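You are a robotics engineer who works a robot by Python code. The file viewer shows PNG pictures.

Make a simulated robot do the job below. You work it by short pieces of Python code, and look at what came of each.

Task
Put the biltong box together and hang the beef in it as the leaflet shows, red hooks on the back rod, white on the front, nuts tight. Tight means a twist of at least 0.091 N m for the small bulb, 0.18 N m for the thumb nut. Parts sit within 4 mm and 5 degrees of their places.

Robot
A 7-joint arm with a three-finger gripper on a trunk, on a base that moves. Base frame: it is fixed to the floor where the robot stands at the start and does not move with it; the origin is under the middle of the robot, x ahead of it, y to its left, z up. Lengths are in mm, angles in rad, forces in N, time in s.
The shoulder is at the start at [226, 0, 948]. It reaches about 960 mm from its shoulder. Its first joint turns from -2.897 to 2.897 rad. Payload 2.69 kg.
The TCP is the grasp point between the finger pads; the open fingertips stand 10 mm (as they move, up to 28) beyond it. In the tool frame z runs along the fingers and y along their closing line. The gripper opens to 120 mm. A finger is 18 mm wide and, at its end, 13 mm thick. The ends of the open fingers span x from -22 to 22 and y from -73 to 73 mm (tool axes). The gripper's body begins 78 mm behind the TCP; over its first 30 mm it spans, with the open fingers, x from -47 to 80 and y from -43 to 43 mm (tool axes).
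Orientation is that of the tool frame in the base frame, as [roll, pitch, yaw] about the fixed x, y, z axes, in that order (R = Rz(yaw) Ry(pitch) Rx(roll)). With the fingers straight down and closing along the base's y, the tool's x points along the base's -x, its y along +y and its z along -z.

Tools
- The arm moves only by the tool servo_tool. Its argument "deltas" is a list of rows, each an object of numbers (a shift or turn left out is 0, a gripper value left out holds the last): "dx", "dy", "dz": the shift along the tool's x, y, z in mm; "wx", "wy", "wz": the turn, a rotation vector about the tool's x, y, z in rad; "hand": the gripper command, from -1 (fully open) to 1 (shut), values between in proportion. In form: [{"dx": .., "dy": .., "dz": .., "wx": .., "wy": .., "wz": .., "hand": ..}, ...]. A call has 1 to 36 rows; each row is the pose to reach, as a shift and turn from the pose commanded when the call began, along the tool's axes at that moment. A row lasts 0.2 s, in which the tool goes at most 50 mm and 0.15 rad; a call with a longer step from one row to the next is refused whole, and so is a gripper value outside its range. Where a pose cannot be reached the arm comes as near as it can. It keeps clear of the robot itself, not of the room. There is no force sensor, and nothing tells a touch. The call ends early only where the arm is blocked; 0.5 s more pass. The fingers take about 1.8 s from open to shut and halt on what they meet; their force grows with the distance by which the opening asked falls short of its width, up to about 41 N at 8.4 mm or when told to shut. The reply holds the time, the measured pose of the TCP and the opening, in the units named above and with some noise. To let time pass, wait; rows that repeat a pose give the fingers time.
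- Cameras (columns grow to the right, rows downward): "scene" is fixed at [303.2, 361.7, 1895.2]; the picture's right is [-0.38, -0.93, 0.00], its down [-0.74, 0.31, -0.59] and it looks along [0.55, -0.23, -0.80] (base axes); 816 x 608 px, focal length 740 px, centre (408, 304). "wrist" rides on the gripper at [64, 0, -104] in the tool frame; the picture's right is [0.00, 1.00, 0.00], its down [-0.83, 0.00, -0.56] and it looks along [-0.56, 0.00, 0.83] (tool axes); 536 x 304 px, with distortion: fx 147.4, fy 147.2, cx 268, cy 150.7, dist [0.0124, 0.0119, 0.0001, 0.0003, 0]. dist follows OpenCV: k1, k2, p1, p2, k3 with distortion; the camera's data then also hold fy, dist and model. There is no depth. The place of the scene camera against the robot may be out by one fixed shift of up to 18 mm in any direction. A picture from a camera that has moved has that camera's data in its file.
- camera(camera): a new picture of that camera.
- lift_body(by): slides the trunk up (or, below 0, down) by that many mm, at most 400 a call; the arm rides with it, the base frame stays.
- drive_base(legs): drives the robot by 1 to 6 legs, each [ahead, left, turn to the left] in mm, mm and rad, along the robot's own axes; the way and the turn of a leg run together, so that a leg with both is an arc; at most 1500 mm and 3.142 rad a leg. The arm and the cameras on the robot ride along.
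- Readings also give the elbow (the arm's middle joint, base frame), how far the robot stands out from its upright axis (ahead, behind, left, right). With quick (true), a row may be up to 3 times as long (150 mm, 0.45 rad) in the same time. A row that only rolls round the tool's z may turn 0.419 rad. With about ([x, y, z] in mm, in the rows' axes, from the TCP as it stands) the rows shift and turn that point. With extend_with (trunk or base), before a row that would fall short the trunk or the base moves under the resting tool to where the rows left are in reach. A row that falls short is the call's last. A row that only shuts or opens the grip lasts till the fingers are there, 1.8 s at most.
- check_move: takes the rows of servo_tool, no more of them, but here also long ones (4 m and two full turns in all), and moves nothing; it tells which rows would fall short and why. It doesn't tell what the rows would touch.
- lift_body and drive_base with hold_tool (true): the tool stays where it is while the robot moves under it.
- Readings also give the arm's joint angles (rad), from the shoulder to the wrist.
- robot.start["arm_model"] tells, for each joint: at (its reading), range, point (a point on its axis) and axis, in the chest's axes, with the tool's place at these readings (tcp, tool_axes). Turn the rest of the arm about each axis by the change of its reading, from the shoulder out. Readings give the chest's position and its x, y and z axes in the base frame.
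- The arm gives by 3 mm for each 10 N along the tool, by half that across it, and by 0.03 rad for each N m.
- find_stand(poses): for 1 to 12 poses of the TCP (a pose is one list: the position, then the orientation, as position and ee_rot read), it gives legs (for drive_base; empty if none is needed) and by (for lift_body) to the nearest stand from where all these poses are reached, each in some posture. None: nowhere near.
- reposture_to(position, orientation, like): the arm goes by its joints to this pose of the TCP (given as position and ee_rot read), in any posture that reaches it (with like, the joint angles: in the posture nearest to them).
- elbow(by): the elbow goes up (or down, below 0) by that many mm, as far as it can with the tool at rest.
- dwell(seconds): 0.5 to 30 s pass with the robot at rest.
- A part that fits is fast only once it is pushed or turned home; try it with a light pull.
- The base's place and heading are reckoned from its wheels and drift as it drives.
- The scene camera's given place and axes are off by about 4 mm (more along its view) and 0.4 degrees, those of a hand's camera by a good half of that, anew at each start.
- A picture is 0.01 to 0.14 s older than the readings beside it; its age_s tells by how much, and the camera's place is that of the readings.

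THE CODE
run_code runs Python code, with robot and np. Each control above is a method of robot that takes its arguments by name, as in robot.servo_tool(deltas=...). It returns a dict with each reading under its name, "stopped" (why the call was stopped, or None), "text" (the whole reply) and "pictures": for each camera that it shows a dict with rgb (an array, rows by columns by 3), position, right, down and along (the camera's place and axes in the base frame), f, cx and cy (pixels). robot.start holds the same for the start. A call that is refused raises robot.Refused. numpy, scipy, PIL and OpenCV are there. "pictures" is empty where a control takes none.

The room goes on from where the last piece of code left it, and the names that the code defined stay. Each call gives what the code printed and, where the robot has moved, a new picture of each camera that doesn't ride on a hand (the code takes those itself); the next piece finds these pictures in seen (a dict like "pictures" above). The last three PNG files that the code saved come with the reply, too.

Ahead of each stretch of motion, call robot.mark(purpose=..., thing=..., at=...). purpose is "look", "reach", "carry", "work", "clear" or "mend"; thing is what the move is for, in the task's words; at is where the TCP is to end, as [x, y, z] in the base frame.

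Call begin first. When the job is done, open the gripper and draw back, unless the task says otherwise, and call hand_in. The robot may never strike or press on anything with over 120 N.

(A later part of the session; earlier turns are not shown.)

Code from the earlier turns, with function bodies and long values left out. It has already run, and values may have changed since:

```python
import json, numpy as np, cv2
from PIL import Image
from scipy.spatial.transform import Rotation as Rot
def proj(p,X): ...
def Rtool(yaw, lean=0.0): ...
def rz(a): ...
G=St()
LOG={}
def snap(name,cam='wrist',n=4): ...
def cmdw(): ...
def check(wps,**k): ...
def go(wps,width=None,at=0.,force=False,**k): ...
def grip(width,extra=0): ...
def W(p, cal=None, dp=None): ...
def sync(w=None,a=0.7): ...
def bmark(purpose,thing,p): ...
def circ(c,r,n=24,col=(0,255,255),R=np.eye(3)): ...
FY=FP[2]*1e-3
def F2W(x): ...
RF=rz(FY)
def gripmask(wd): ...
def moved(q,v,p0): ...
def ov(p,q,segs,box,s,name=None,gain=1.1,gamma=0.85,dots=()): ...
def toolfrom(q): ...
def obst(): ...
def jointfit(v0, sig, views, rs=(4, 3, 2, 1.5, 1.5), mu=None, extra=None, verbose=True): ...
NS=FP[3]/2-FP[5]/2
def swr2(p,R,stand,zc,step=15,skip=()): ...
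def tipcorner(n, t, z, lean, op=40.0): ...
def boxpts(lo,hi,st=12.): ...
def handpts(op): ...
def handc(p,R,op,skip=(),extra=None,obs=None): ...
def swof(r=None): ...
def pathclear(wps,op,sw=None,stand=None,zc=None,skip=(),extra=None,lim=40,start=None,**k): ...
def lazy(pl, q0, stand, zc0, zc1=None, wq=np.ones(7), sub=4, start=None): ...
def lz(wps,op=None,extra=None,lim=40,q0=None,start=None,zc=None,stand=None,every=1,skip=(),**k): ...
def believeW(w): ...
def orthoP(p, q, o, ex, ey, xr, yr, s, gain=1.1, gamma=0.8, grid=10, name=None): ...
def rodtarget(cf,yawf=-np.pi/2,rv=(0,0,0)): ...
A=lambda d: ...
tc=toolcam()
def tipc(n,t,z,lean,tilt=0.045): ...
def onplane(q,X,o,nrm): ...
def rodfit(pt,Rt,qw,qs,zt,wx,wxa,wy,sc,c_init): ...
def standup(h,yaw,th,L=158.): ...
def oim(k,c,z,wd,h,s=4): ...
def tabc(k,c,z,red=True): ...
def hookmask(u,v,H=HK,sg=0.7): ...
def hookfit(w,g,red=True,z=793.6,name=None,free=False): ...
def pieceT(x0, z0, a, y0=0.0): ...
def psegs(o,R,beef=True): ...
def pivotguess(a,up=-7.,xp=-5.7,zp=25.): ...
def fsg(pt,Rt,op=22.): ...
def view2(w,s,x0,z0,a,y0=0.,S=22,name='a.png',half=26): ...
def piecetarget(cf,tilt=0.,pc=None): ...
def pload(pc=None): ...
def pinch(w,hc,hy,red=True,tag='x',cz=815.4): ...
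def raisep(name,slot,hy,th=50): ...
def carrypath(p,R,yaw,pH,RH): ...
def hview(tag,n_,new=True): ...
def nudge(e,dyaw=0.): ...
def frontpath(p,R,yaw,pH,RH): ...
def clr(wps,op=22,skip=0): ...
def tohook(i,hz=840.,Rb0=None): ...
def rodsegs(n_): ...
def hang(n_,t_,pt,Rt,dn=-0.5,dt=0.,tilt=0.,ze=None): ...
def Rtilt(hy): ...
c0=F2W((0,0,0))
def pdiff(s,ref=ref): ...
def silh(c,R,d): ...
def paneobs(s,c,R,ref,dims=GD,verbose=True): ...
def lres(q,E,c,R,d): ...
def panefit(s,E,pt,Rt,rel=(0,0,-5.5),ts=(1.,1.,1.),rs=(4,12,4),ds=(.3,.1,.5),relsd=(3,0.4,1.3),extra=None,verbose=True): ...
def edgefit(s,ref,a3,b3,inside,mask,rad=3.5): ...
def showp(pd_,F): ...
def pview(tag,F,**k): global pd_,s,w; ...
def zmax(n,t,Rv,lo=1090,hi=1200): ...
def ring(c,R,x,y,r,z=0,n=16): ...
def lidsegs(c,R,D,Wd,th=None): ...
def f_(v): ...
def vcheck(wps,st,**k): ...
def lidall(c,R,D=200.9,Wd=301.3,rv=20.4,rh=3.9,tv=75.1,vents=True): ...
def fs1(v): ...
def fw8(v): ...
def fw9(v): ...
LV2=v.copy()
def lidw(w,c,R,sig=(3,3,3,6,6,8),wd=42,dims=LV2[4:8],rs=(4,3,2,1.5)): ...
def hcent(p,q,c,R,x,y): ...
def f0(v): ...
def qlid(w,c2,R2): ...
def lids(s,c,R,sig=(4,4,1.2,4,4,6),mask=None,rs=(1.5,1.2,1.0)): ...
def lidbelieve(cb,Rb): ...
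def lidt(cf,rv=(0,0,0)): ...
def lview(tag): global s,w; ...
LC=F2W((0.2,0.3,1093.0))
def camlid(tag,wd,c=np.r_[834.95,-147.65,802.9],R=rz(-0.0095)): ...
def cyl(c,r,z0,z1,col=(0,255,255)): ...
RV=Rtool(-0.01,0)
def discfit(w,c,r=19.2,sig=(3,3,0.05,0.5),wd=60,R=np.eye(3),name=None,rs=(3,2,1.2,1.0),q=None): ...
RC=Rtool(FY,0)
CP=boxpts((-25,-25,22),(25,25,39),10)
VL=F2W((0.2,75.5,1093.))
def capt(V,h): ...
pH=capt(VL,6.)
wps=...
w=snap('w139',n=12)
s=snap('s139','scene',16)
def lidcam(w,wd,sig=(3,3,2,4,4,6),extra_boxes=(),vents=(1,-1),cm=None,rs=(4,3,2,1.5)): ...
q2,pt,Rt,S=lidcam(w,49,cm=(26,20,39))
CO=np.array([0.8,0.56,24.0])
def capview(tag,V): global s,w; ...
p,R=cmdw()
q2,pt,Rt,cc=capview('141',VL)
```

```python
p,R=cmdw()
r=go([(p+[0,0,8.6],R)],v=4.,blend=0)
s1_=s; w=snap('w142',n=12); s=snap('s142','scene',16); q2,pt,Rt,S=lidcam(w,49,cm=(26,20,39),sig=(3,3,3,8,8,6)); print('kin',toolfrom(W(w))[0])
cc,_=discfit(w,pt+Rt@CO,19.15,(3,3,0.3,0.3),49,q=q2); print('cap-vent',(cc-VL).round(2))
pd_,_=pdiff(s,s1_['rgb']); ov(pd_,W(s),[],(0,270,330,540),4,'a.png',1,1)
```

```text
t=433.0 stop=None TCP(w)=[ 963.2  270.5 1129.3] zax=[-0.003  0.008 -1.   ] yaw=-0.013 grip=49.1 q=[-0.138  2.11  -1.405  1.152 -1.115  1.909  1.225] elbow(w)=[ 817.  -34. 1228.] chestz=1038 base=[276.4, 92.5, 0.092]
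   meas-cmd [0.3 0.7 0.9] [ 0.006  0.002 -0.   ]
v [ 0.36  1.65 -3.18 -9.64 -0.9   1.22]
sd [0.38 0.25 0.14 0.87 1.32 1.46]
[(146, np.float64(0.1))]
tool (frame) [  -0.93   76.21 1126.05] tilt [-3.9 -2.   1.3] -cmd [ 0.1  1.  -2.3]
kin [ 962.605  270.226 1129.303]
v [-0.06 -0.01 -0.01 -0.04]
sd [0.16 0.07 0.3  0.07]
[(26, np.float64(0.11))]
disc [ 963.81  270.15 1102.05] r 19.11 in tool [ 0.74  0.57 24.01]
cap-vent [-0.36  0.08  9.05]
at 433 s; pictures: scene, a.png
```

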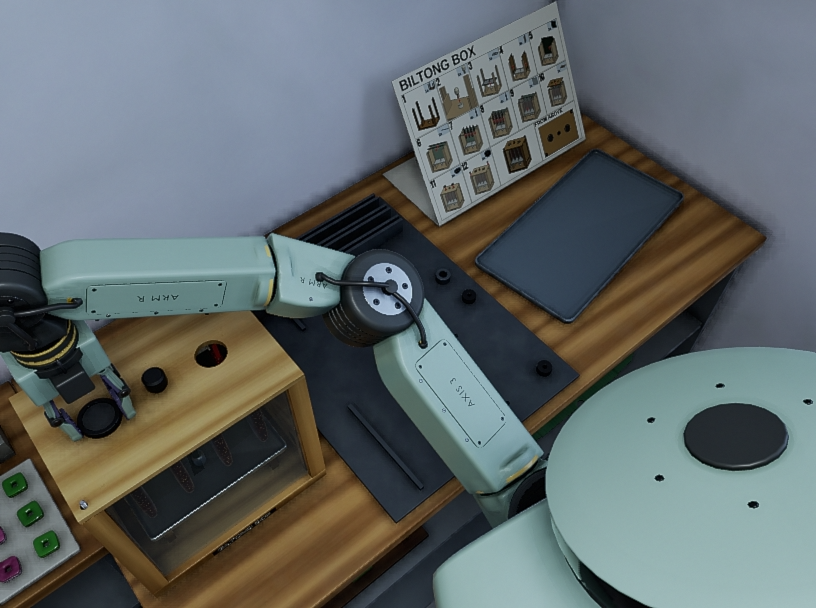

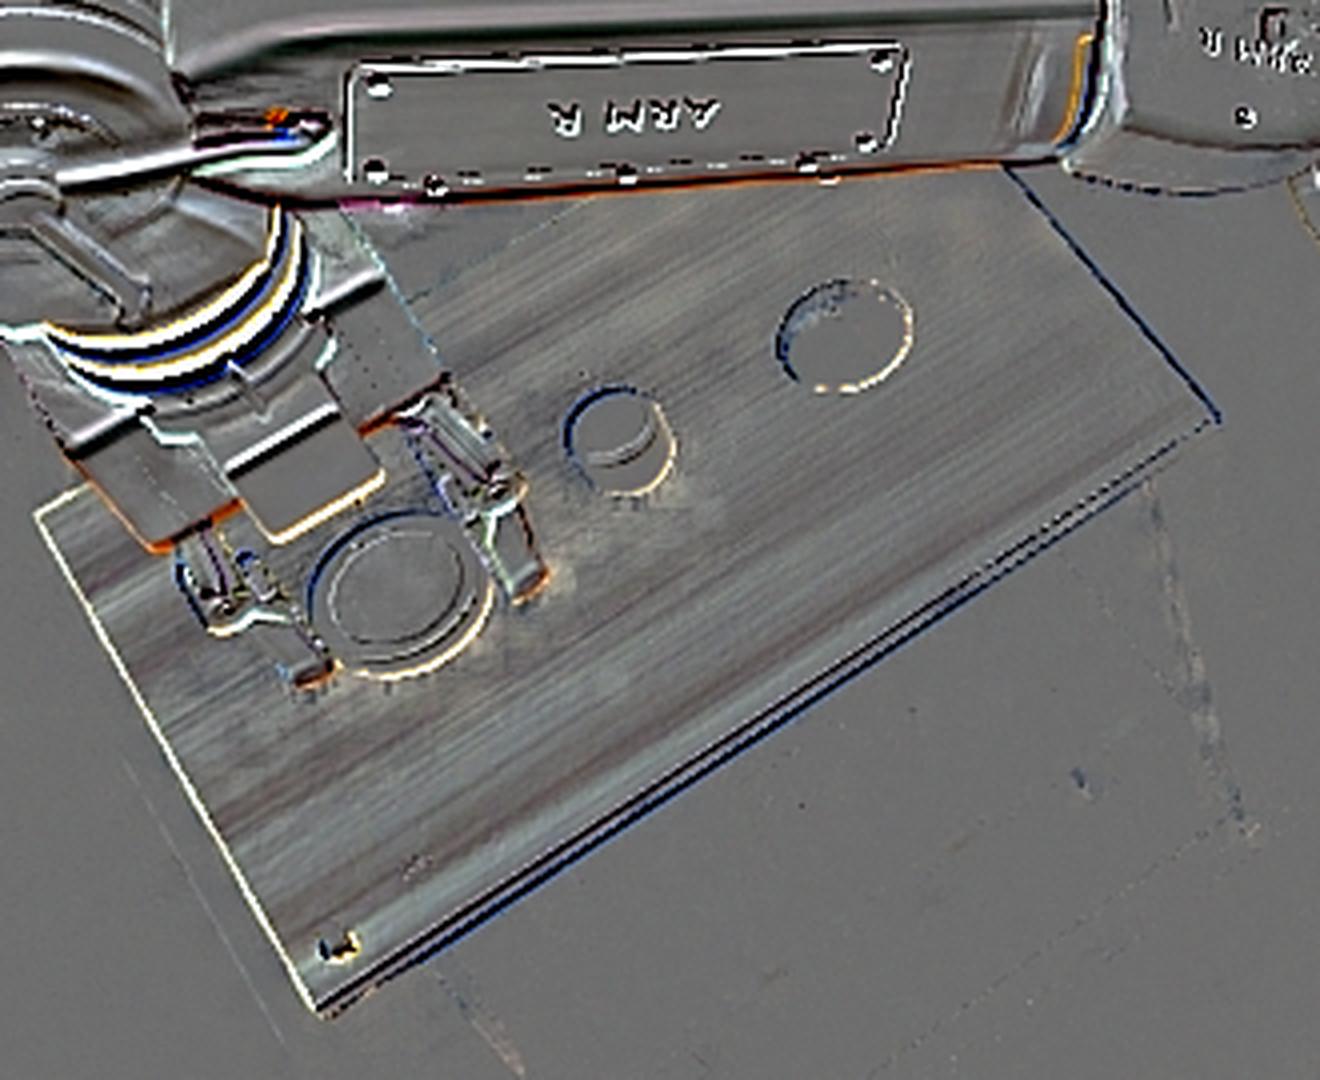

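```python
p,R=cmdw()
r=go([(p+[-0.3,-0.3,-3.4],R)],v=3.,blend=0)
bmark('clear','first vent cap',p+[0,0,25]); grip(60)
p,R=cmdw(); cp1=np.array([1139.8,-171.9,804.])
wps=[(p+[3,0,29],R,0.6),((1020,170,1158),RV),((1090,-20,1145),RV),((1135,-150,960),RV),((cp1[0],cp1[1]+1,880),RV),((cp1[0],cp1[1],847),RV,0.5)]
O=lz(wps,62,every=3,lim=30,blend=20); print(check(wps,blend=20))
bmark('reach','second vent cap',(cp1[0],cp1[1],825))
r=go(wps,width=63,at=2.5,blend=20)
w=snap('w143',n=12); sync(w,0.6); s=snap('s143','scene',16)
cc,rr=discfit(w,np.r_[cp1[:2],802.8],19.1,name='a.png',rs=(4,3,2,1.2,1))
pd_,_=pdiff(s,LOG['s136']['rgb']); ov(pd_,W(s),[],(0,270,330,540),3,'b.png',1,1)
```

```text
t=433.9 stop=None TCP(w)=[ 961.5  270.  1126.1] zax=[-0.    -0.001 -1.   ] yaw=-0.011 grip=49.1 q=[-0.14   2.108 -1.41   1.155 -1.117  1.909  1.227] elbow(w)=[ 817.  -32. 1226.] chestz=1038 base=[276.5, 92.5, 0.092]
   meas-cmd [-1.2  0.5  1.1] [-0.002 -0.001  0.002]
t=434.7 stop=None TCP(w)=[ 962.2  270.4 1124.9] zax=[-0.    -0.001 -1.   ] yaw=-0.011 grip=60.5 q=[-0.138  2.107 -1.41   1.157 -1.117  1.908  1.229] elbow(w)=[ 817.  -32. 1226.] chestz=1038 base=[276.4, 92.5, 0.092]
u1.32 [ 983.  238. 1155.] sw80 el[ 809.  -39. 1236.] m0.03 q7=1.1  || knob:9fing
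u2.19 [1033.  134. 1156.] sw82 el[ 808.  -99. 1231.] m0.01 q7=0.9  || 
u2.76 [1073.   25. 1148.] sw84 el[ 801. -149. 1221.] m0.00 q7=0.7  || frame:27thumb stud1:18thumb
u3.30 [1104.  -59. 1089.] sw86 el[ 798. -197. 1189.] m0.08 q7=0.5  || 
u3.81 [1126. -125.  996.] sw87 el[ 795. -238. 1141.] m0.20 q7=0.4  || 
u4.86 [1139. -168.  891.] sw87 el[ 792. -262. 1089.] m0.34 q7=0.4  || 
u6.00 [1140. -172.  847.] sw87 el[ 791. -267. 1067.] m0.40 q7=0.4  || 
(21, 'every row is in reach')
t=439.3 stop=None TCP(w)=[1140.  -174.1  847.6] zax=[-0.001  0.004 -1.   ] yaw=-0.011 grip=63.2 q=[ 0.562  1.662 -1.58   1.131 -1.482  1.602  0.379] elbow(w)=[ 793. -273. 1068.] chestz=1035 base=[276.4, 92.5, 0.092]
   meas-cmd [ 0.2 -2.2  0.6] [ 0.004  0.001 -0.001]
   read-cmd [ 0.2 -2.2  0.6]  cam-cmd [-1.  -0.8  0.7] [ 0.005  0.002 -0.004]
v [ 0.62  0.28 -0.   -0.03]
sd [0.09 0.09 0.05 0.06]
[(20, np.float64(0.11))]
disc [1140.42 -171.62  802.8 ] r 19.07 in tool [ 1.64 -0.93 44.9 ]
at 439 s; pictures: scene, a.png, b.png
```

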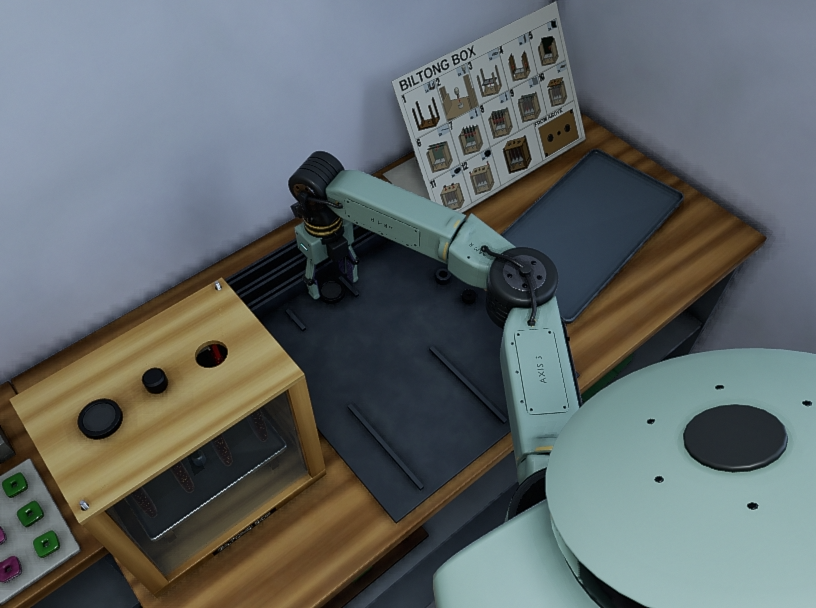

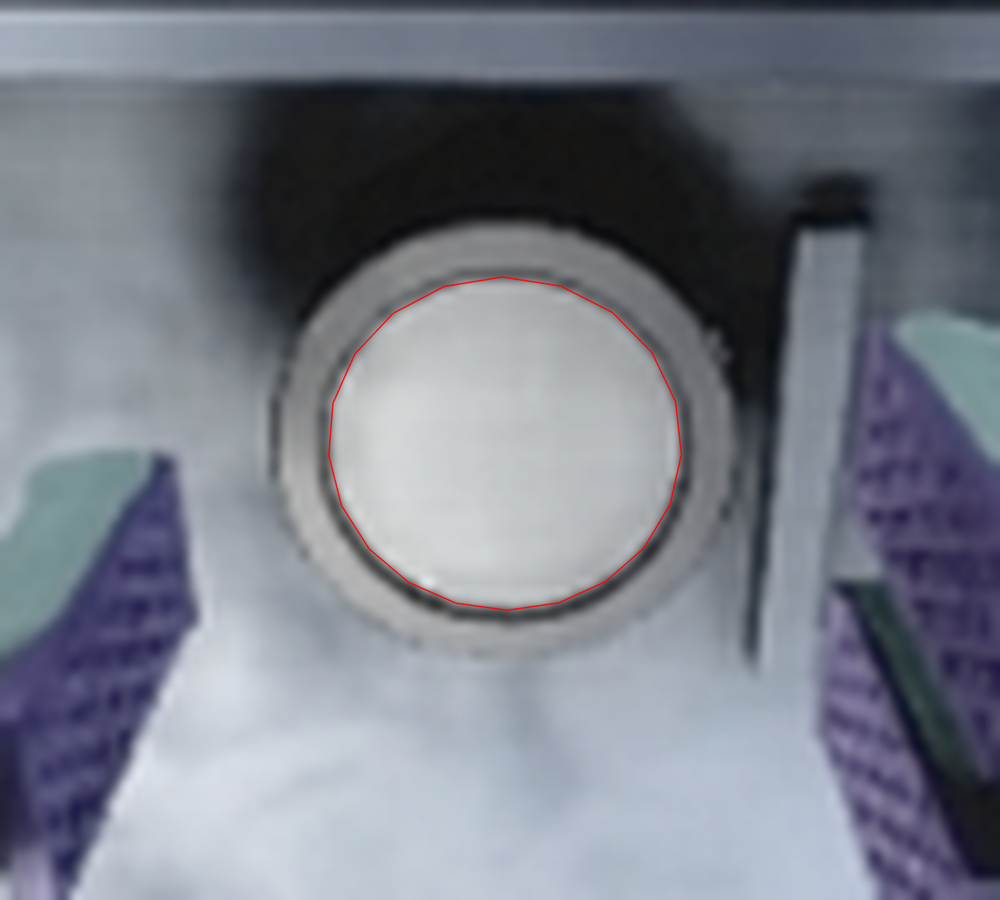

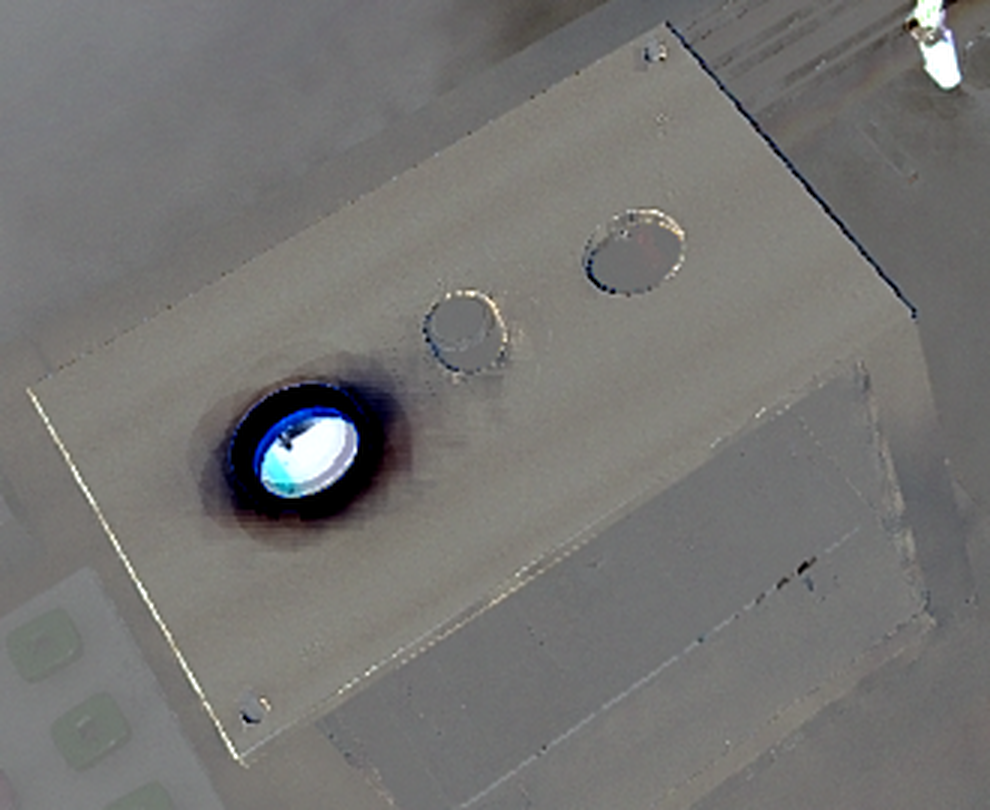

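```python
believeW(w); pg=np.r_[cc[:2]-[0.4,0],826.0]
r=go([(pg+[0,0,10],RV),(pg,RV,0.6)],width=60,v=10,blend=3)
w=snap('w144',n=10); cc2,_=discfit(w,cc,19.12,(3,3,0.7,0.05),60)
r=grip(43)
w=snap('w145',n=12); sync(w,0.4); cc3,_=discfit(w,cc2,19.12,(3,3,0.7,0.05),49,name='a.png')
```

```text
t=440.6 stop=None TCP(w)=[1142.4 -170.4  825.4] zax=[-0.    -0.009 -1.   ] yaw=-0.004 grip=60.3 q=[ 0.553  1.637 -1.602  1.133 -1.506  1.573  0.379] elbow(w)=[ 794. -270. 1057.] chestz=1035 base=[276.4, 92.5, 0.092]
   meas-cmd [ 2.4  1.2 -0.6] [-0.009  0.     0.006]
v [-0.1  -0.69  0.1   0.  ]
sd [0.2  0.07 0.4  0.05]
[(26, np.float64(0.07))]
disc [1140.32 -172.31  802.9 ] r 19.12 in tool [-1.07  0.99 23.87]
t=441.8 stop=None TCP(w)=[1142.4 -170.4  825.6] zax=[-0.    -0.009 -1.   ] yaw=-0.004 grip=49.2 q=[ 0.553  1.637 -1.602  1.133 -1.506  1.573  0.379] elbow(w)=[ 794. -270. 1057.] chestz=1035 base=[276.4, 92.5, 0.092]
   read-cmd [ 2.4  1.2 -0.4]  cam-cmd [1.4 0.5 1. ] [-0.008  0.001  0.005]
v [0.12 0.68 0.23 0.01]
sd [0.2  0.07 0.4  0.05]
[(26, np.float64(0.1))]
disc [1140.44 -171.63  803.13] r 19.13 in tool [-0.98  0.33 23.83]
at 442 s; pictures: scene, a.png
```

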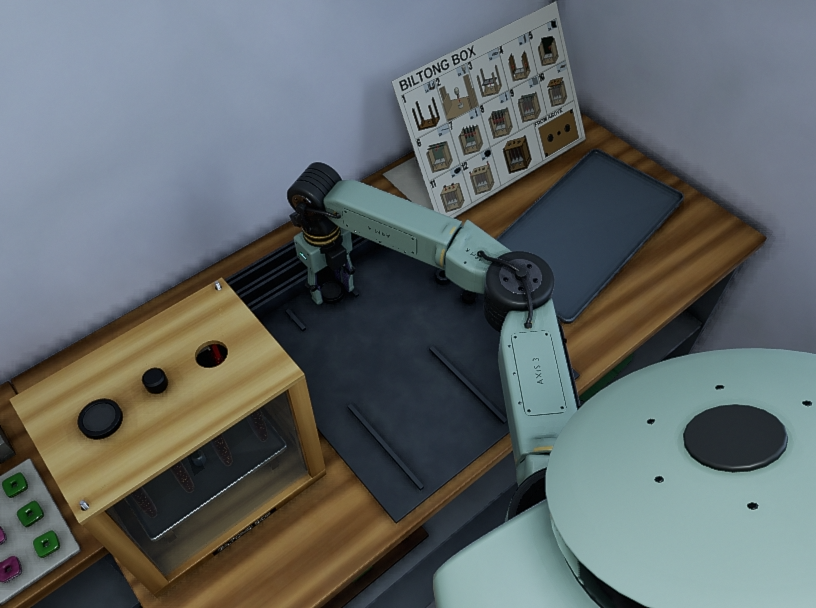

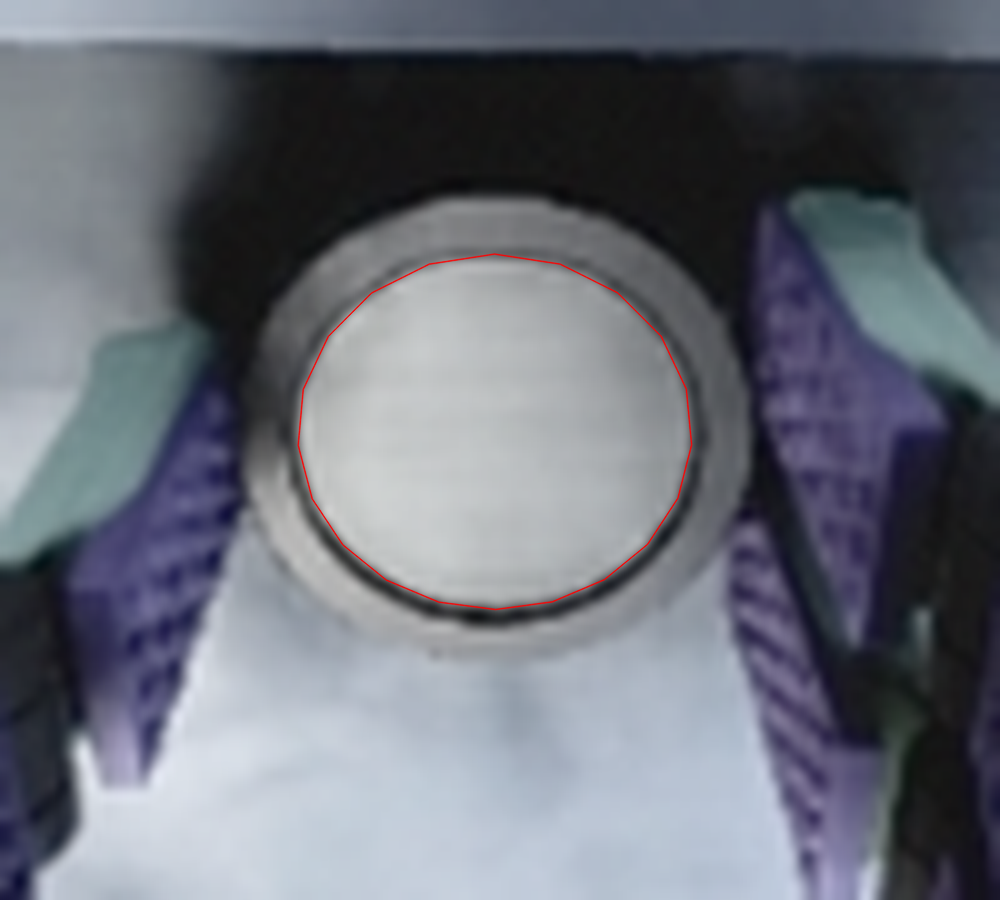

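```python
CO=np.array([-1.0,0.35,23.9]); LC=F2W((0.15,0.7,1093.0)); VL=LC+RF@[0,75.2,0]; VR=LC+RF@[0,-75.2,0]
def lidcam(w,wd,sig=(3,3,2,4,4,6),extra_boxes=(),vents=(),caps=(1,),cm=None,rs=(4,3,2,1.5)):
    q=W(w); R=RF@rz(-0.001); S=lidsegs(LC,R,LV2[4]-0.3,LV2[5]-0.4)
    for sg in vents: S+=ring(LC,R,0,sg*75.2,LV2[6],n=20)
    for sg in caps: S+=ring(LC,R,-0.3,sg*75.2,19.1,z=9.05,n=20)
    mk_=gripmask(wd)
    if cm is not None:
        P=np.array([[cm[0]*np.cos(a),cm[0]*np.sin(a),z] for a in np.linspace(0,6.28,24) for z in cm[1:]]); m2=np.zeros((304,536),np.uint8); cv2.fillConvexPoly(m2,cv2.convexHull(proj(tc,P).round().astype(np.int32)),1); mk_=mk_|(cv2.dilate(m2,np.ones((5,5),np.uint8))>0)
    f=lambda v:(moved(q,v,q['position']),S,[(LC,R,(-14,-14,0.2),(14,14,25))]+list(extra_boxes))
    v=jointfit(np.zeros(6),sig,[(w,f,mk_,0.3)],rs=rs); q2=f(v)[0]; pt,Rt=toolfrom(q2)
    print('tool (frame)',(RF.T@(pt-c0)).round(2),'tilt',(Rot.from_matrix(Rt@cmdw()[1].T).as_rotvec()*1e3).round(1),'-cmd',(pt-cmdw()[0]).round(1))
    return q2,pt,Rt,S
p,R=cmdw(); pH=capt(VR,6.)+[-0.8,-1,0]
wps=[(p+[-1,0,28],R,0.6),((1100,-140,1000),RC),((1015,-55,1152),RC),((978,60,1157),RC),(pH+[2,-8,9],RC,0.7),(pH,RC,0.4)]
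O=lz(wps,49,CP,every=3,lim=30,blend=22); print(check(wps,blend=22))
bmark('carry','second vent cap',capt(VR,-6.5))
r=go(wps,blend=22)
w=snap('w146',n=12); s=snap('s146','scene',16); sync(w,0.5)
q2,pt,Rt,S=lidcam(w,49,cm=(26,20,39))
cc,_=discfit(w,pt+Rt@CO,19.12,(3,3,0.05,0.3),49,q=q2); print('cap-vent',(cc-VR).round(2))
ov(w,q2,[(a,b,(255,0,0)) for a,b in S],(0,0,436,220),3.6,'a.png')
cz=lambda z:(pt+Rt@[CO[0],CO[1],z])
u=proj(W(s),VR+[0,0,15]).round().astype(int)
ov(s,W(s),circ(cz(CO[2]-1),24.7)+circ(cz(CO[2]),19.1,col=(255,0,0))+circ(VR,20.4,col=(255,255,0)),(u[0]-40,u[1]-35,u[0]+40,u[1]+35),12,'b.png',1.7,0.7)
```

```text
u1.20 [1132. -165.  883.] sw87 el[ 787. -268. 1086.] m0.35 q7=0.4  || 
u1.95 [1102. -141.  993.] sw87 el[ 774. -266. 1140.] m0.21 q7=0.5  || 
u2.56 [1052.  -92. 1085.] sw85 el[ 757. -255. 1190.] m0.10 q7=0.6  || 
u3.28 [1005.  -23. 1153.] sw83 el[ 752. -227. 1229.] m0.02 q7=0.8  || 
u4.37 [ 973.   79. 1153.] sw79 el[ 770. -182. 1242.] m0.01 q7=1.0  || frame:21load
u6.00 [ 962.  119. 1137.] sw77 el[ 780. -164. 1241.] m0.02 q7=1.1  || frame:5load knob:21thumb
(18, 'every row is in reach')
t=445.8 stop=None TCP(w)=[ 962.3  121.8 1136.8] zax=[-0.002 -0.006 -1.   ] yaw=-0.002 grip=49.2 q=[ 0.295  2.1   -1.232  1.438 -1.056  1.932  1.131] elbow(w)=[ 794. -164. 1229.] chestz=1038 base=[276.4, 92.5, 0.092]
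   meas-cmd [-0.1  2.4 -0.6] [-0.006  0.002  0.011]
   read-cmd [-0.1  2.4 -0.6]  cam-cmd [-0.2  2.9 -1. ] [-0.001 -0.001  0.006]
v [-0.02 -1.73 -0.5   0.94  1.39  1.57]
sd [0.31 0.23 0.14 0.83 0.97 1.14]
[(152, np.float64(0.09))]
tool (frame) [  -0.07  -74.04 1136.04] tilt [1.4 0.3 3.2] -cmd [-0.3 -0.2 -1. ]
v [-0.03 -0.02 -0.   -0.03]
sd [0.07 0.07 0.05 0.05]
[(26, np.float64(0.07))]
disc [ 960.98  120.17 1112.14] r 19.09 in tool [-1.03  0.37 23.9 ]
cap-vent [-1.26  0.1  19.14]
at 446 s; pictures: scene, a.png, b.png
```

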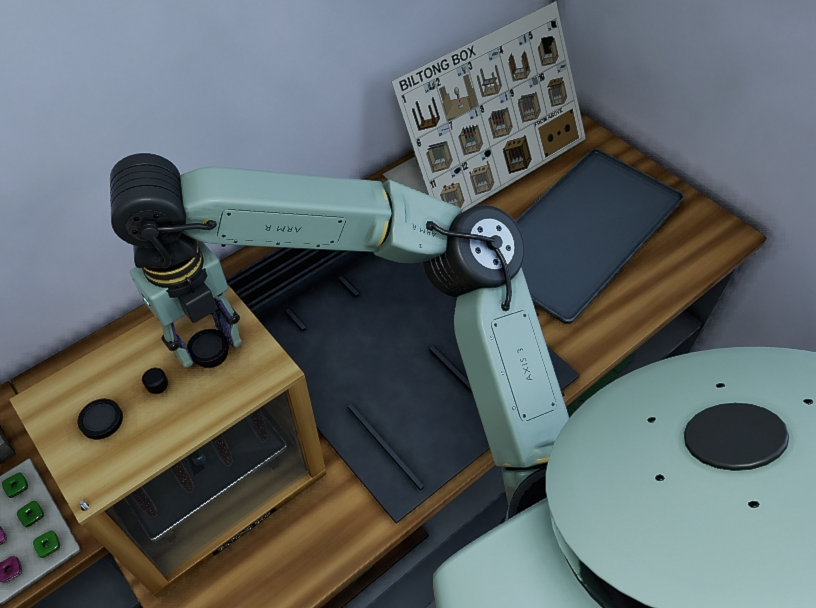

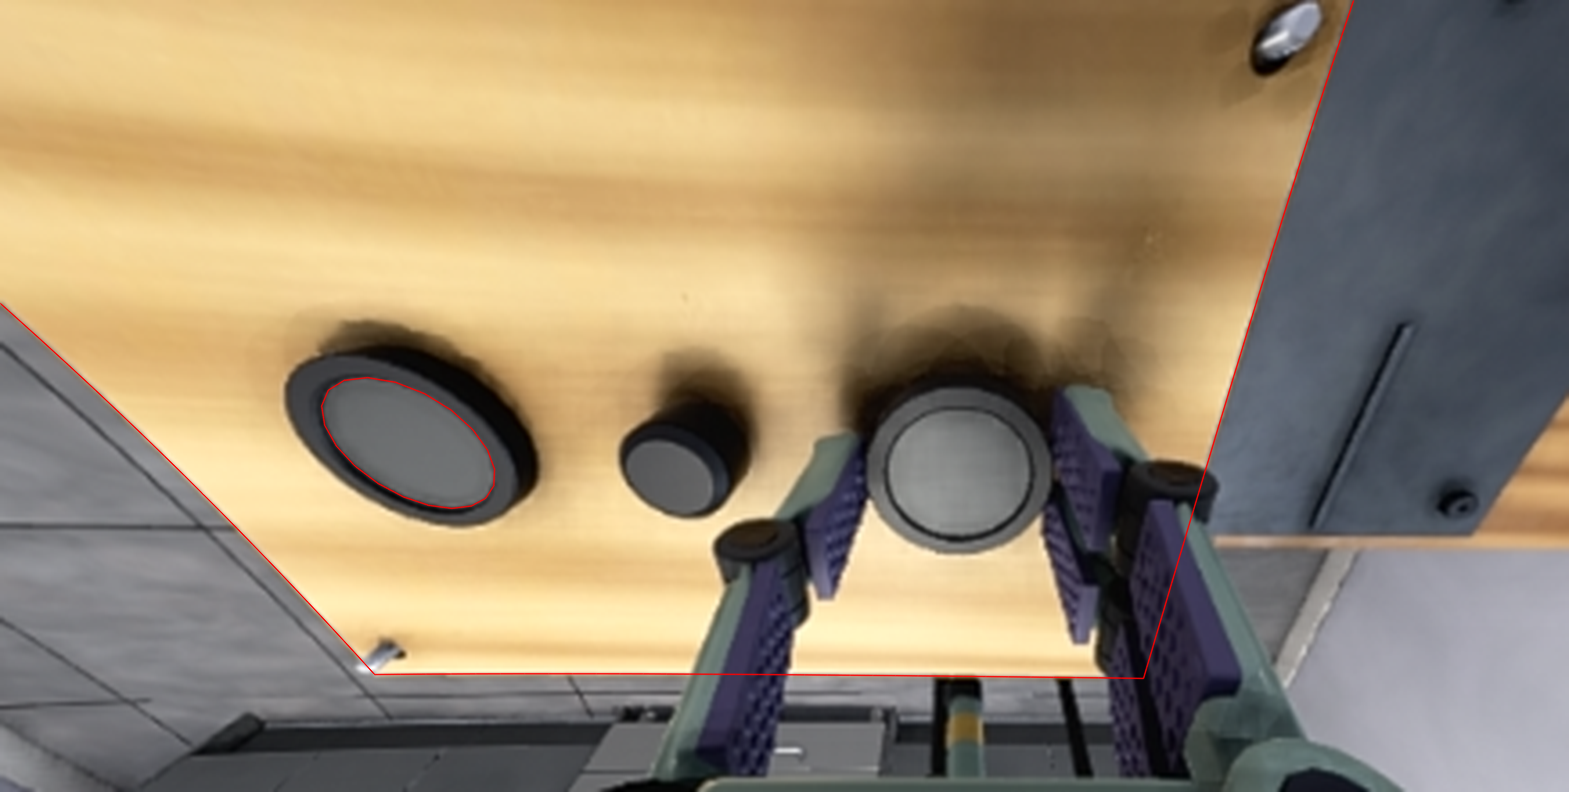

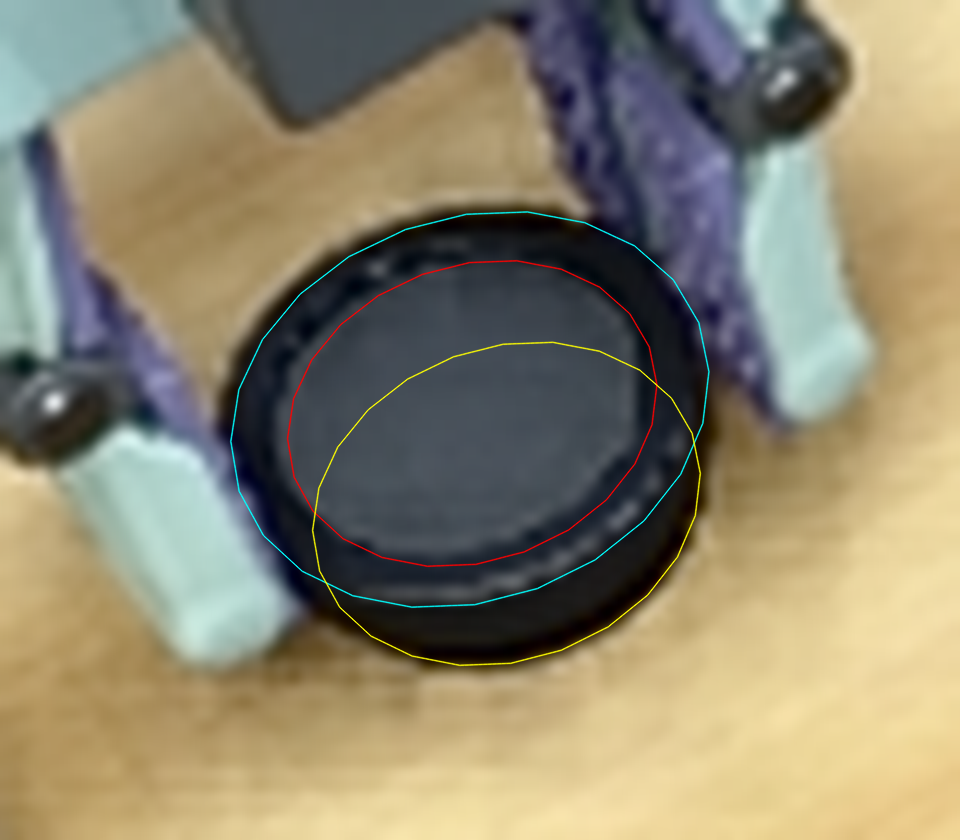

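```python
p,R=cmdw()
r=go([(p+[0.7,-0.3,-3.0],R),(p+[0.7,-0.3,-12.5],R,0.7)],v=4.,blend=0)
q2,pt,Rt,cc=capview('147',VR)
```

```text
t=447.3 stop=None TCP(w)=[ 962.3  121.  1124.7] zax=[ 0.001 -0.007 -1.   ] yaw=-0.003 grip=49.2 q=[ 0.304  2.086 -1.243  1.464 -1.065  1.915  1.138] elbow(w)=[ 791. -166. 1226.] chestz=1038 base=[276.4, 92.5, 0.092]
   meas-cmd [-0.8  0.6  0.2] [-0.005 -0.001  0.006]
v [ 0.26 -0.54 -0.64  0.27 -0.18  0.2 ]
sd [0.31 0.21 0.13 0.76 0.96 1.15]
[(150, np.float64(0.13))]
tool (frame) [   0.25  -74.61 1125.05] tilt [-4.3 -0.6  2.5] -cmd [-0.7 -0.5  0.5]
v [-0.04 -0.01 -0.01 -0.06]
sd [0.16 0.07 0.3  0.07]
[(26, np.float64(0.07))]
disc [ 961.29  119.47 1101.14] r 19.09 in tool [-1.04  0.36 23.91]
cap-vent [-0.94 -0.61  8.14]
at 447 s; pictures: scene, b.png
```

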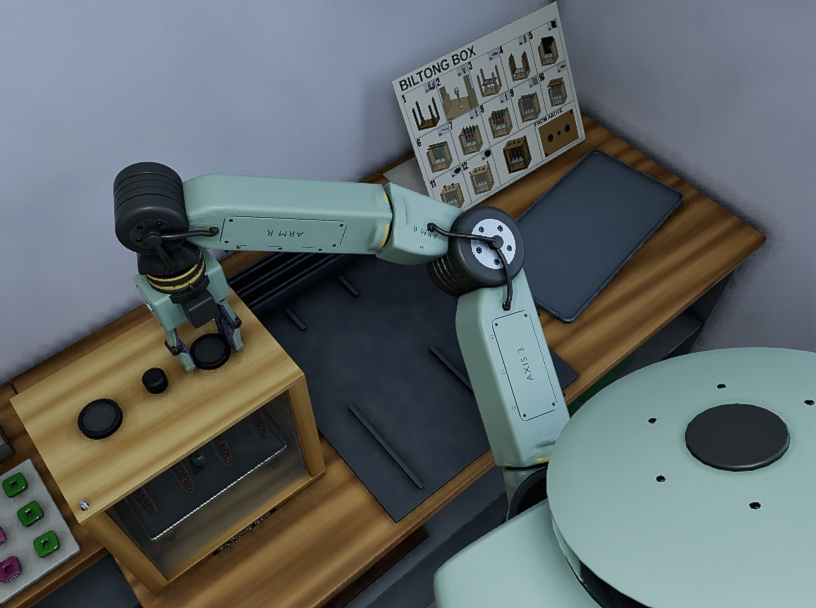

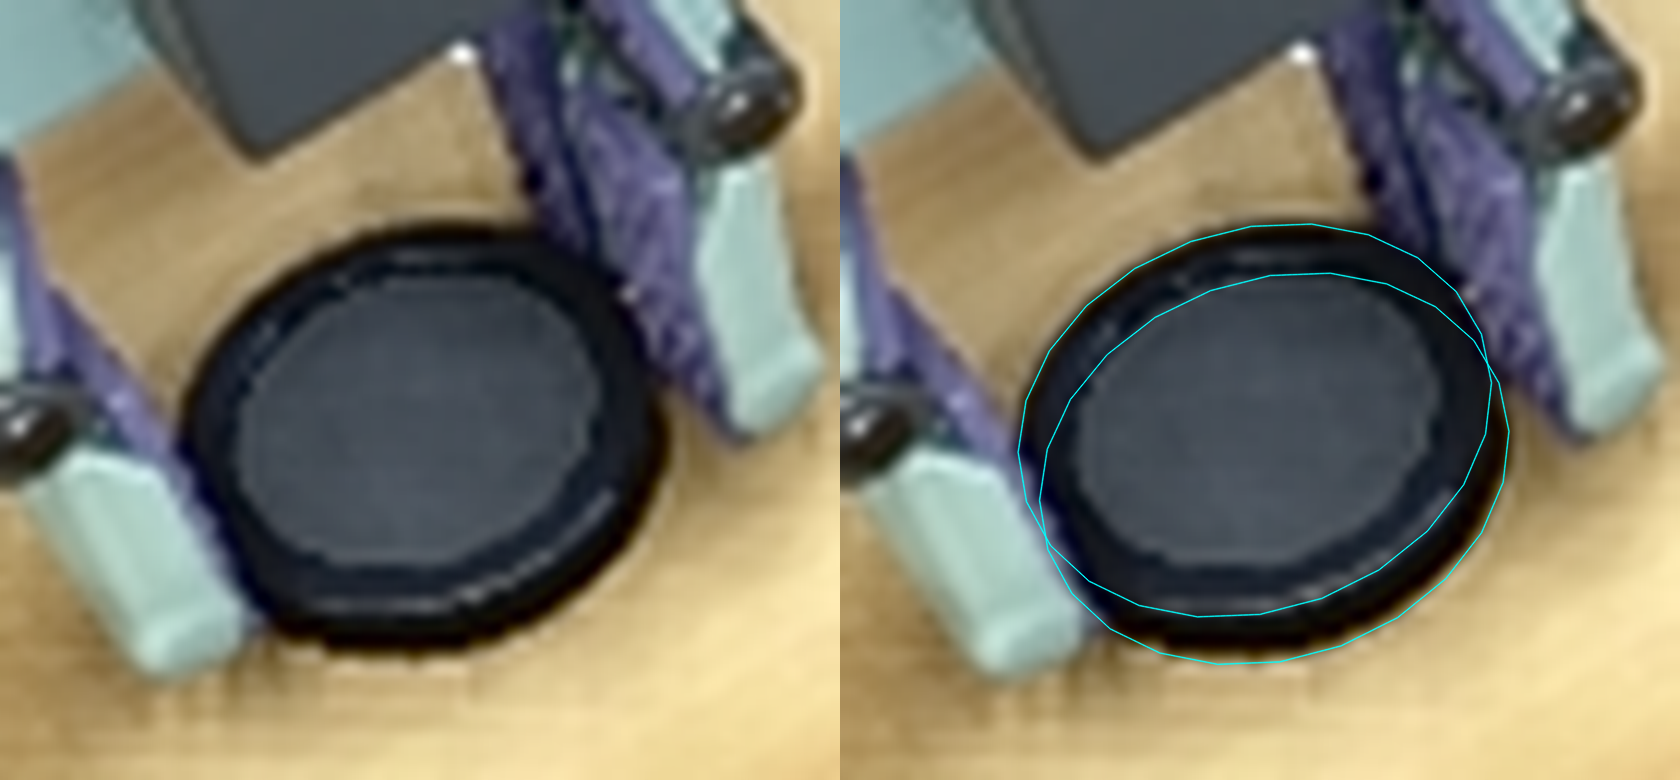

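```python
p,R=cmdw(); bmark('work','second vent cap',p+[0,0,-1]); s1_=s
r=go([(p+[0.3,0,-6.3],R)],v=3.,blend=0)
q2,pt,Rt,cc=capview('148',VR)
```

```text
t=448.5 stop=None TCP(w)=[ 962.8  120.5 1126.3] zax=[ 0.004 -0.005 -1.   ] yaw=-0.004 grip=49.2 q=[ 0.305  2.082 -1.243  1.468 -1.066  1.909  1.138] elbow(w)=[ 794. -168. 1224.] chestz=1039 base=[276.4, 92.5, 0.092]
   meas-cmd [-0.5  0.1  8.1] [-0.003 -0.004  0.005]
v [ 0.57 -0.1  -1.2   0.6   0.01 -0.78]
sd [0.29 0.2  0.13 0.74 0.94 1.09]
[(149, np.float64(0.1))]
tool (frame) [   0.27  -74.75 1124.27] tilt [-0.  -3.9  1.6] -cmd [-1.  -0.6  6.1]
v [-0.56 -0.01  0.01  0.08]
sd [0.17 0.07 0.3  0.07]
[(26, np.float64(0.11))]
disc [ 960.88  119.44 1100.38] r 19.23 in tool [-1.56  0.36 23.88]
cap-vent [-1.36 -0.64  7.38]
at 449 s; pictures: scene, b.png
```

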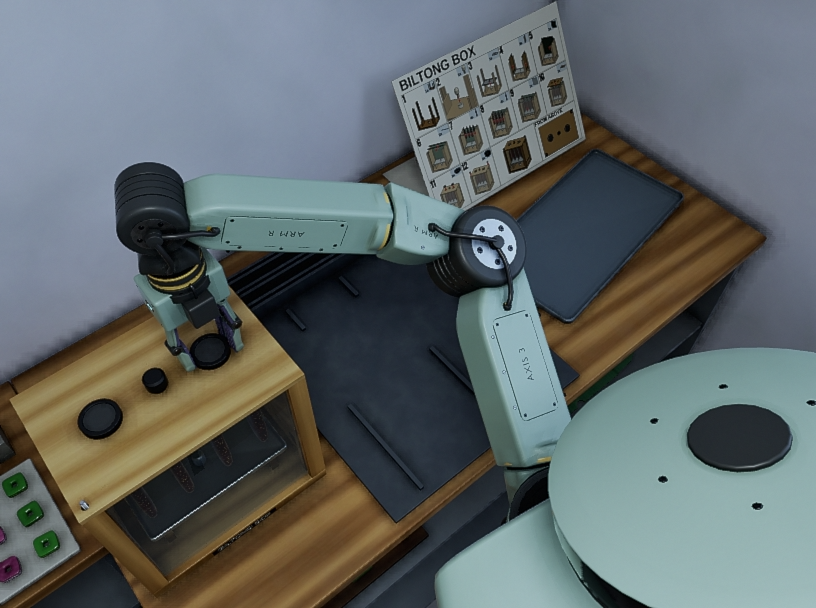

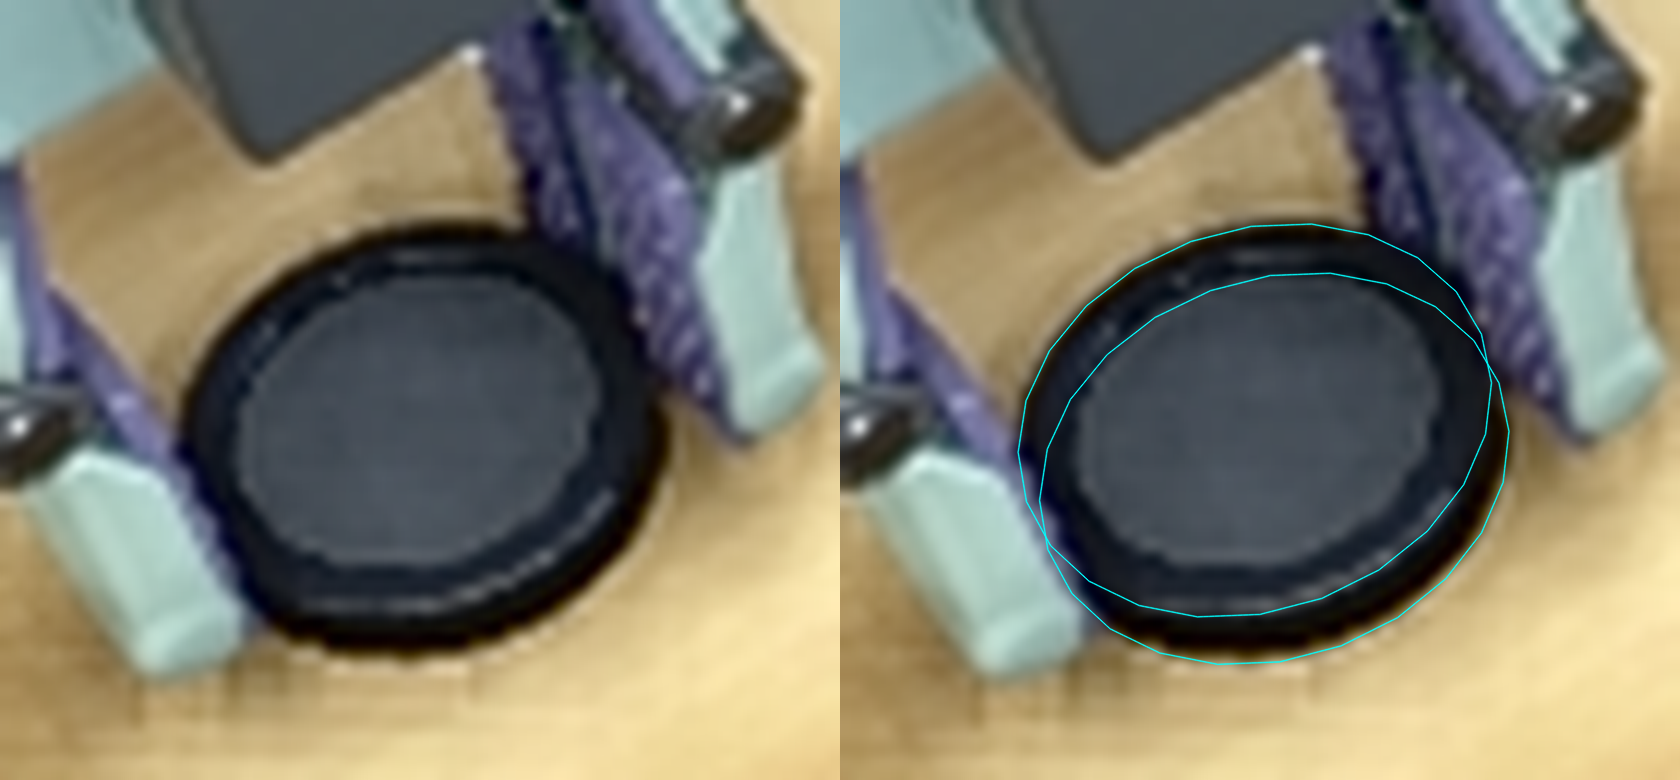

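```python
def sring(p,c,r,rs=(2,1.5,1.0),mask=None):
    q=W(p); f=lambda v:(q,ring(c+[v[0],v[1],0],np.eye(3),0,0,r+v[2],n=24),[])
    v=jointfit(np.zeros(3),(3,3,1),[(p,f,mask,0.3)],rs=rs,verbose=False); return (c+[v[0],v[1],0]).round(2),round(r+v[2],2),len(G.Es[0])
print('vents s136',sring(LOG['s136'],VL,20.5),sring(LOG['s136'],VR,20.5))
print('vent R s143',sring(LOG['s143'],VR,20.5))
print('caps',sring(s,VL+[0.3,0,9],19.1,rs=(1.2,1,0.8)),sring(s,VR+[0.6,0,9],19.1,rs=(1.2,1,0.8)))
print('knob',sring(LOG['s143'],LC+[0,0,23],13,rs=(1.5,1)),sring(s,LC+[0,0,23],13,rs=(1.5,1)))
pd_,_=pdiff(s,s1_['rgb']); ov(pd_,W(s),[],(60,300,300,460),5,'a.png',1,1)
```

```text
vents s136 (array([ 964.45,  270.17, 1093.  ]), np.float64(20.67), 23) (array([ 962.38,  119.89, 1093.  ]), np.float64(20.62), 24)
vent R s143 (array([ 962.32,  120.17, 1093.  ]), np.float64(20.6), 23)
caps (array([ 964.23,  270.3 , 1102.  ]), np.float64(18.88), 23) (array([ 962.16,  119.92, 1102.  ]), np.float64(18.85), 24)
knob (array([ 962.31,  195.3 , 1116.  ]), np.float64(13.57), 22) (array([ 962.26,  195.29, 1116.  ]), np.float64(13.6), 22)
at 449 s; pictures: a.png
```

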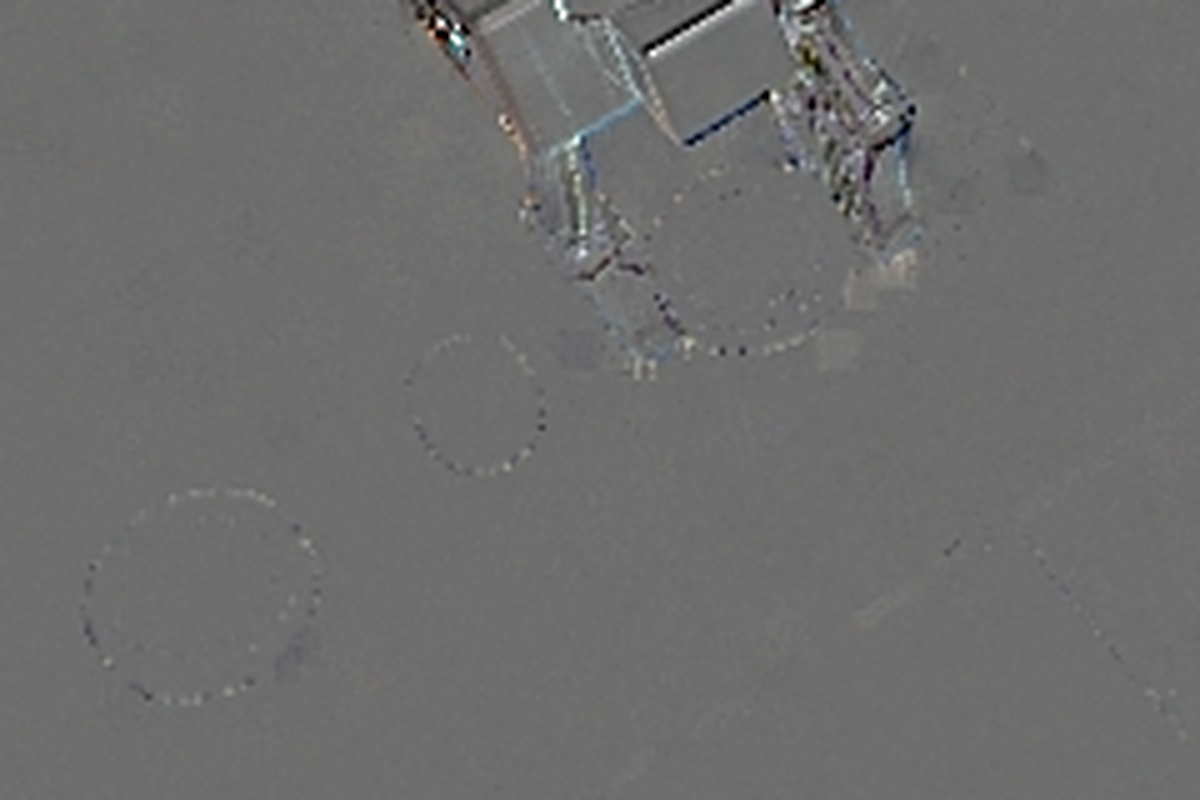

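```python
p,R=cmdw(); n2=np.array([770.5,-352.6,804.]); RN=Rtool(1.75,0)
r=go([(p+[0,0,6.6],R)],v=5.,blend=0)
p,R=cmdw()
wps=[(p+[0,-1,24],R,0.7),((935,10,1152),Rtool(0.3,0)),((850,-160,1080),Rtool(0.95,0)),((780,-330,920),Rtool(1.62,0)),((n2[0],n2[1]+1,872),RN),((n2[0],n2[1],843),RN,0.5)]
O=lz(wps,60,every=3,lim=30,blend=20); print(check(wps+[((n2[0],n2[1],820),RN)],blend=20))
bmark('clear','second vent cap',p+[0,0,24]); grip(59)
bmark('reach','first thumb nut',(n2[0],n2[1],820))
r=go(wps,width=38,at=2.2,blend=20)
w=snap('w149',n=14); sync(w,0.6); s=snap('s149','scene',20)
ov(w,W(w),cyl(n2,13,792,804)+circ(n2,4.2,col=(255,0,0)),(233,85,303,155),14,'a.png',2.2,0.7)
i=[orthoP(s,W(s),F2W((sx*NS,-sx*137.1,1093)),-RF[:,1],RF[:,0],(-18,18),(-18,22),20,gain=1.2,grid=5) for sx in (-1,1)]
Image.fromarray(np.hstack(i)).save('b.png')
```

```text
t=449.4 stop=None TCP(w)=[ 963.   120.6 1126.2] zax=[-0.    -0.003 -1.   ] yaw=-0.006 grip=49.2 q=[ 0.305  2.084 -1.243  1.466 -1.063  1.911  1.138] elbow(w)=[ 795. -168. 1222.] chestz=1038 base=[276.4, 92.5, 0.092]
   meas-cmd [-0.4  0.1  1.4] [-0.001 -0.     0.003]
u1.09 [ 961.  109. 1148.] sw82 el[ 786. -169. 1232.] m0.05 q7=1.1  || frame:27thumb knob:26thumb
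u2.07 [ 929.   -2. 1147.] sw92 el[ 749. -259. 1201.] m-0.04 q7=0.7  || frame:25thumb
u2.64 [ 880. -100. 1106.] sw105 el[ 702. -335. 1132.] m-0.14 q7=0.3  || 
u3.18 [ 837. -191. 1051.] sw119 el[ 645. -380. 1045.] m-0.26 q7=-0.2  || 
u3.66 [ 804. -272.  975.] sw129 el[ 577. -390.  954.] m-0.34 q7=-0.8  || 
u4.62 [ 774. -343.  890.] sw131 el[ 501. -376.  891.] m-0.29 q7=-1.5  || 
u6.00 [ 770. -353.  843.] sw130 el[ 479. -361.  865.] m-0.23 q7=-1.6  || 
(21, 'every row is in reach')
t=450.1 stop=None TCP(w)=[ 962.6  119.  1124. ] zax=[-0.    -0.003 -1.   ] yaw=-0.006 grip=59.0 q=[ 0.309  2.084 -1.243  1.468 -1.065  1.909  1.136] elbow(w)=[ 795. -168. 1222.] chestz=1039 base=[276.5, 92.5, 0.092]
t=454.4 stop=None TCP(w)=[ 770.9 -353.1  842.5] zax=[ 0.003 -0.001 -1.   ] yaw=1.752 grip=38.9 q=[ 1.738  1.613 -1.48   2.155 -1.489  1.62  -1.534] elbow(w)=[ 414. -394. 1056.] chestz=1039 base=[276.4, 92.5, 0.092]
   meas-cmd [ 0.4 -0.5 -0.5] [-0.001 -0.003  0.002]
   read-cmd [ 0.4 -0.5 -0.5]  cam-cmd [0.3 0.7 0. ] [-0.001 -0.004  0.002]
at 454 s; pictures: scene, a.png, b.png
```

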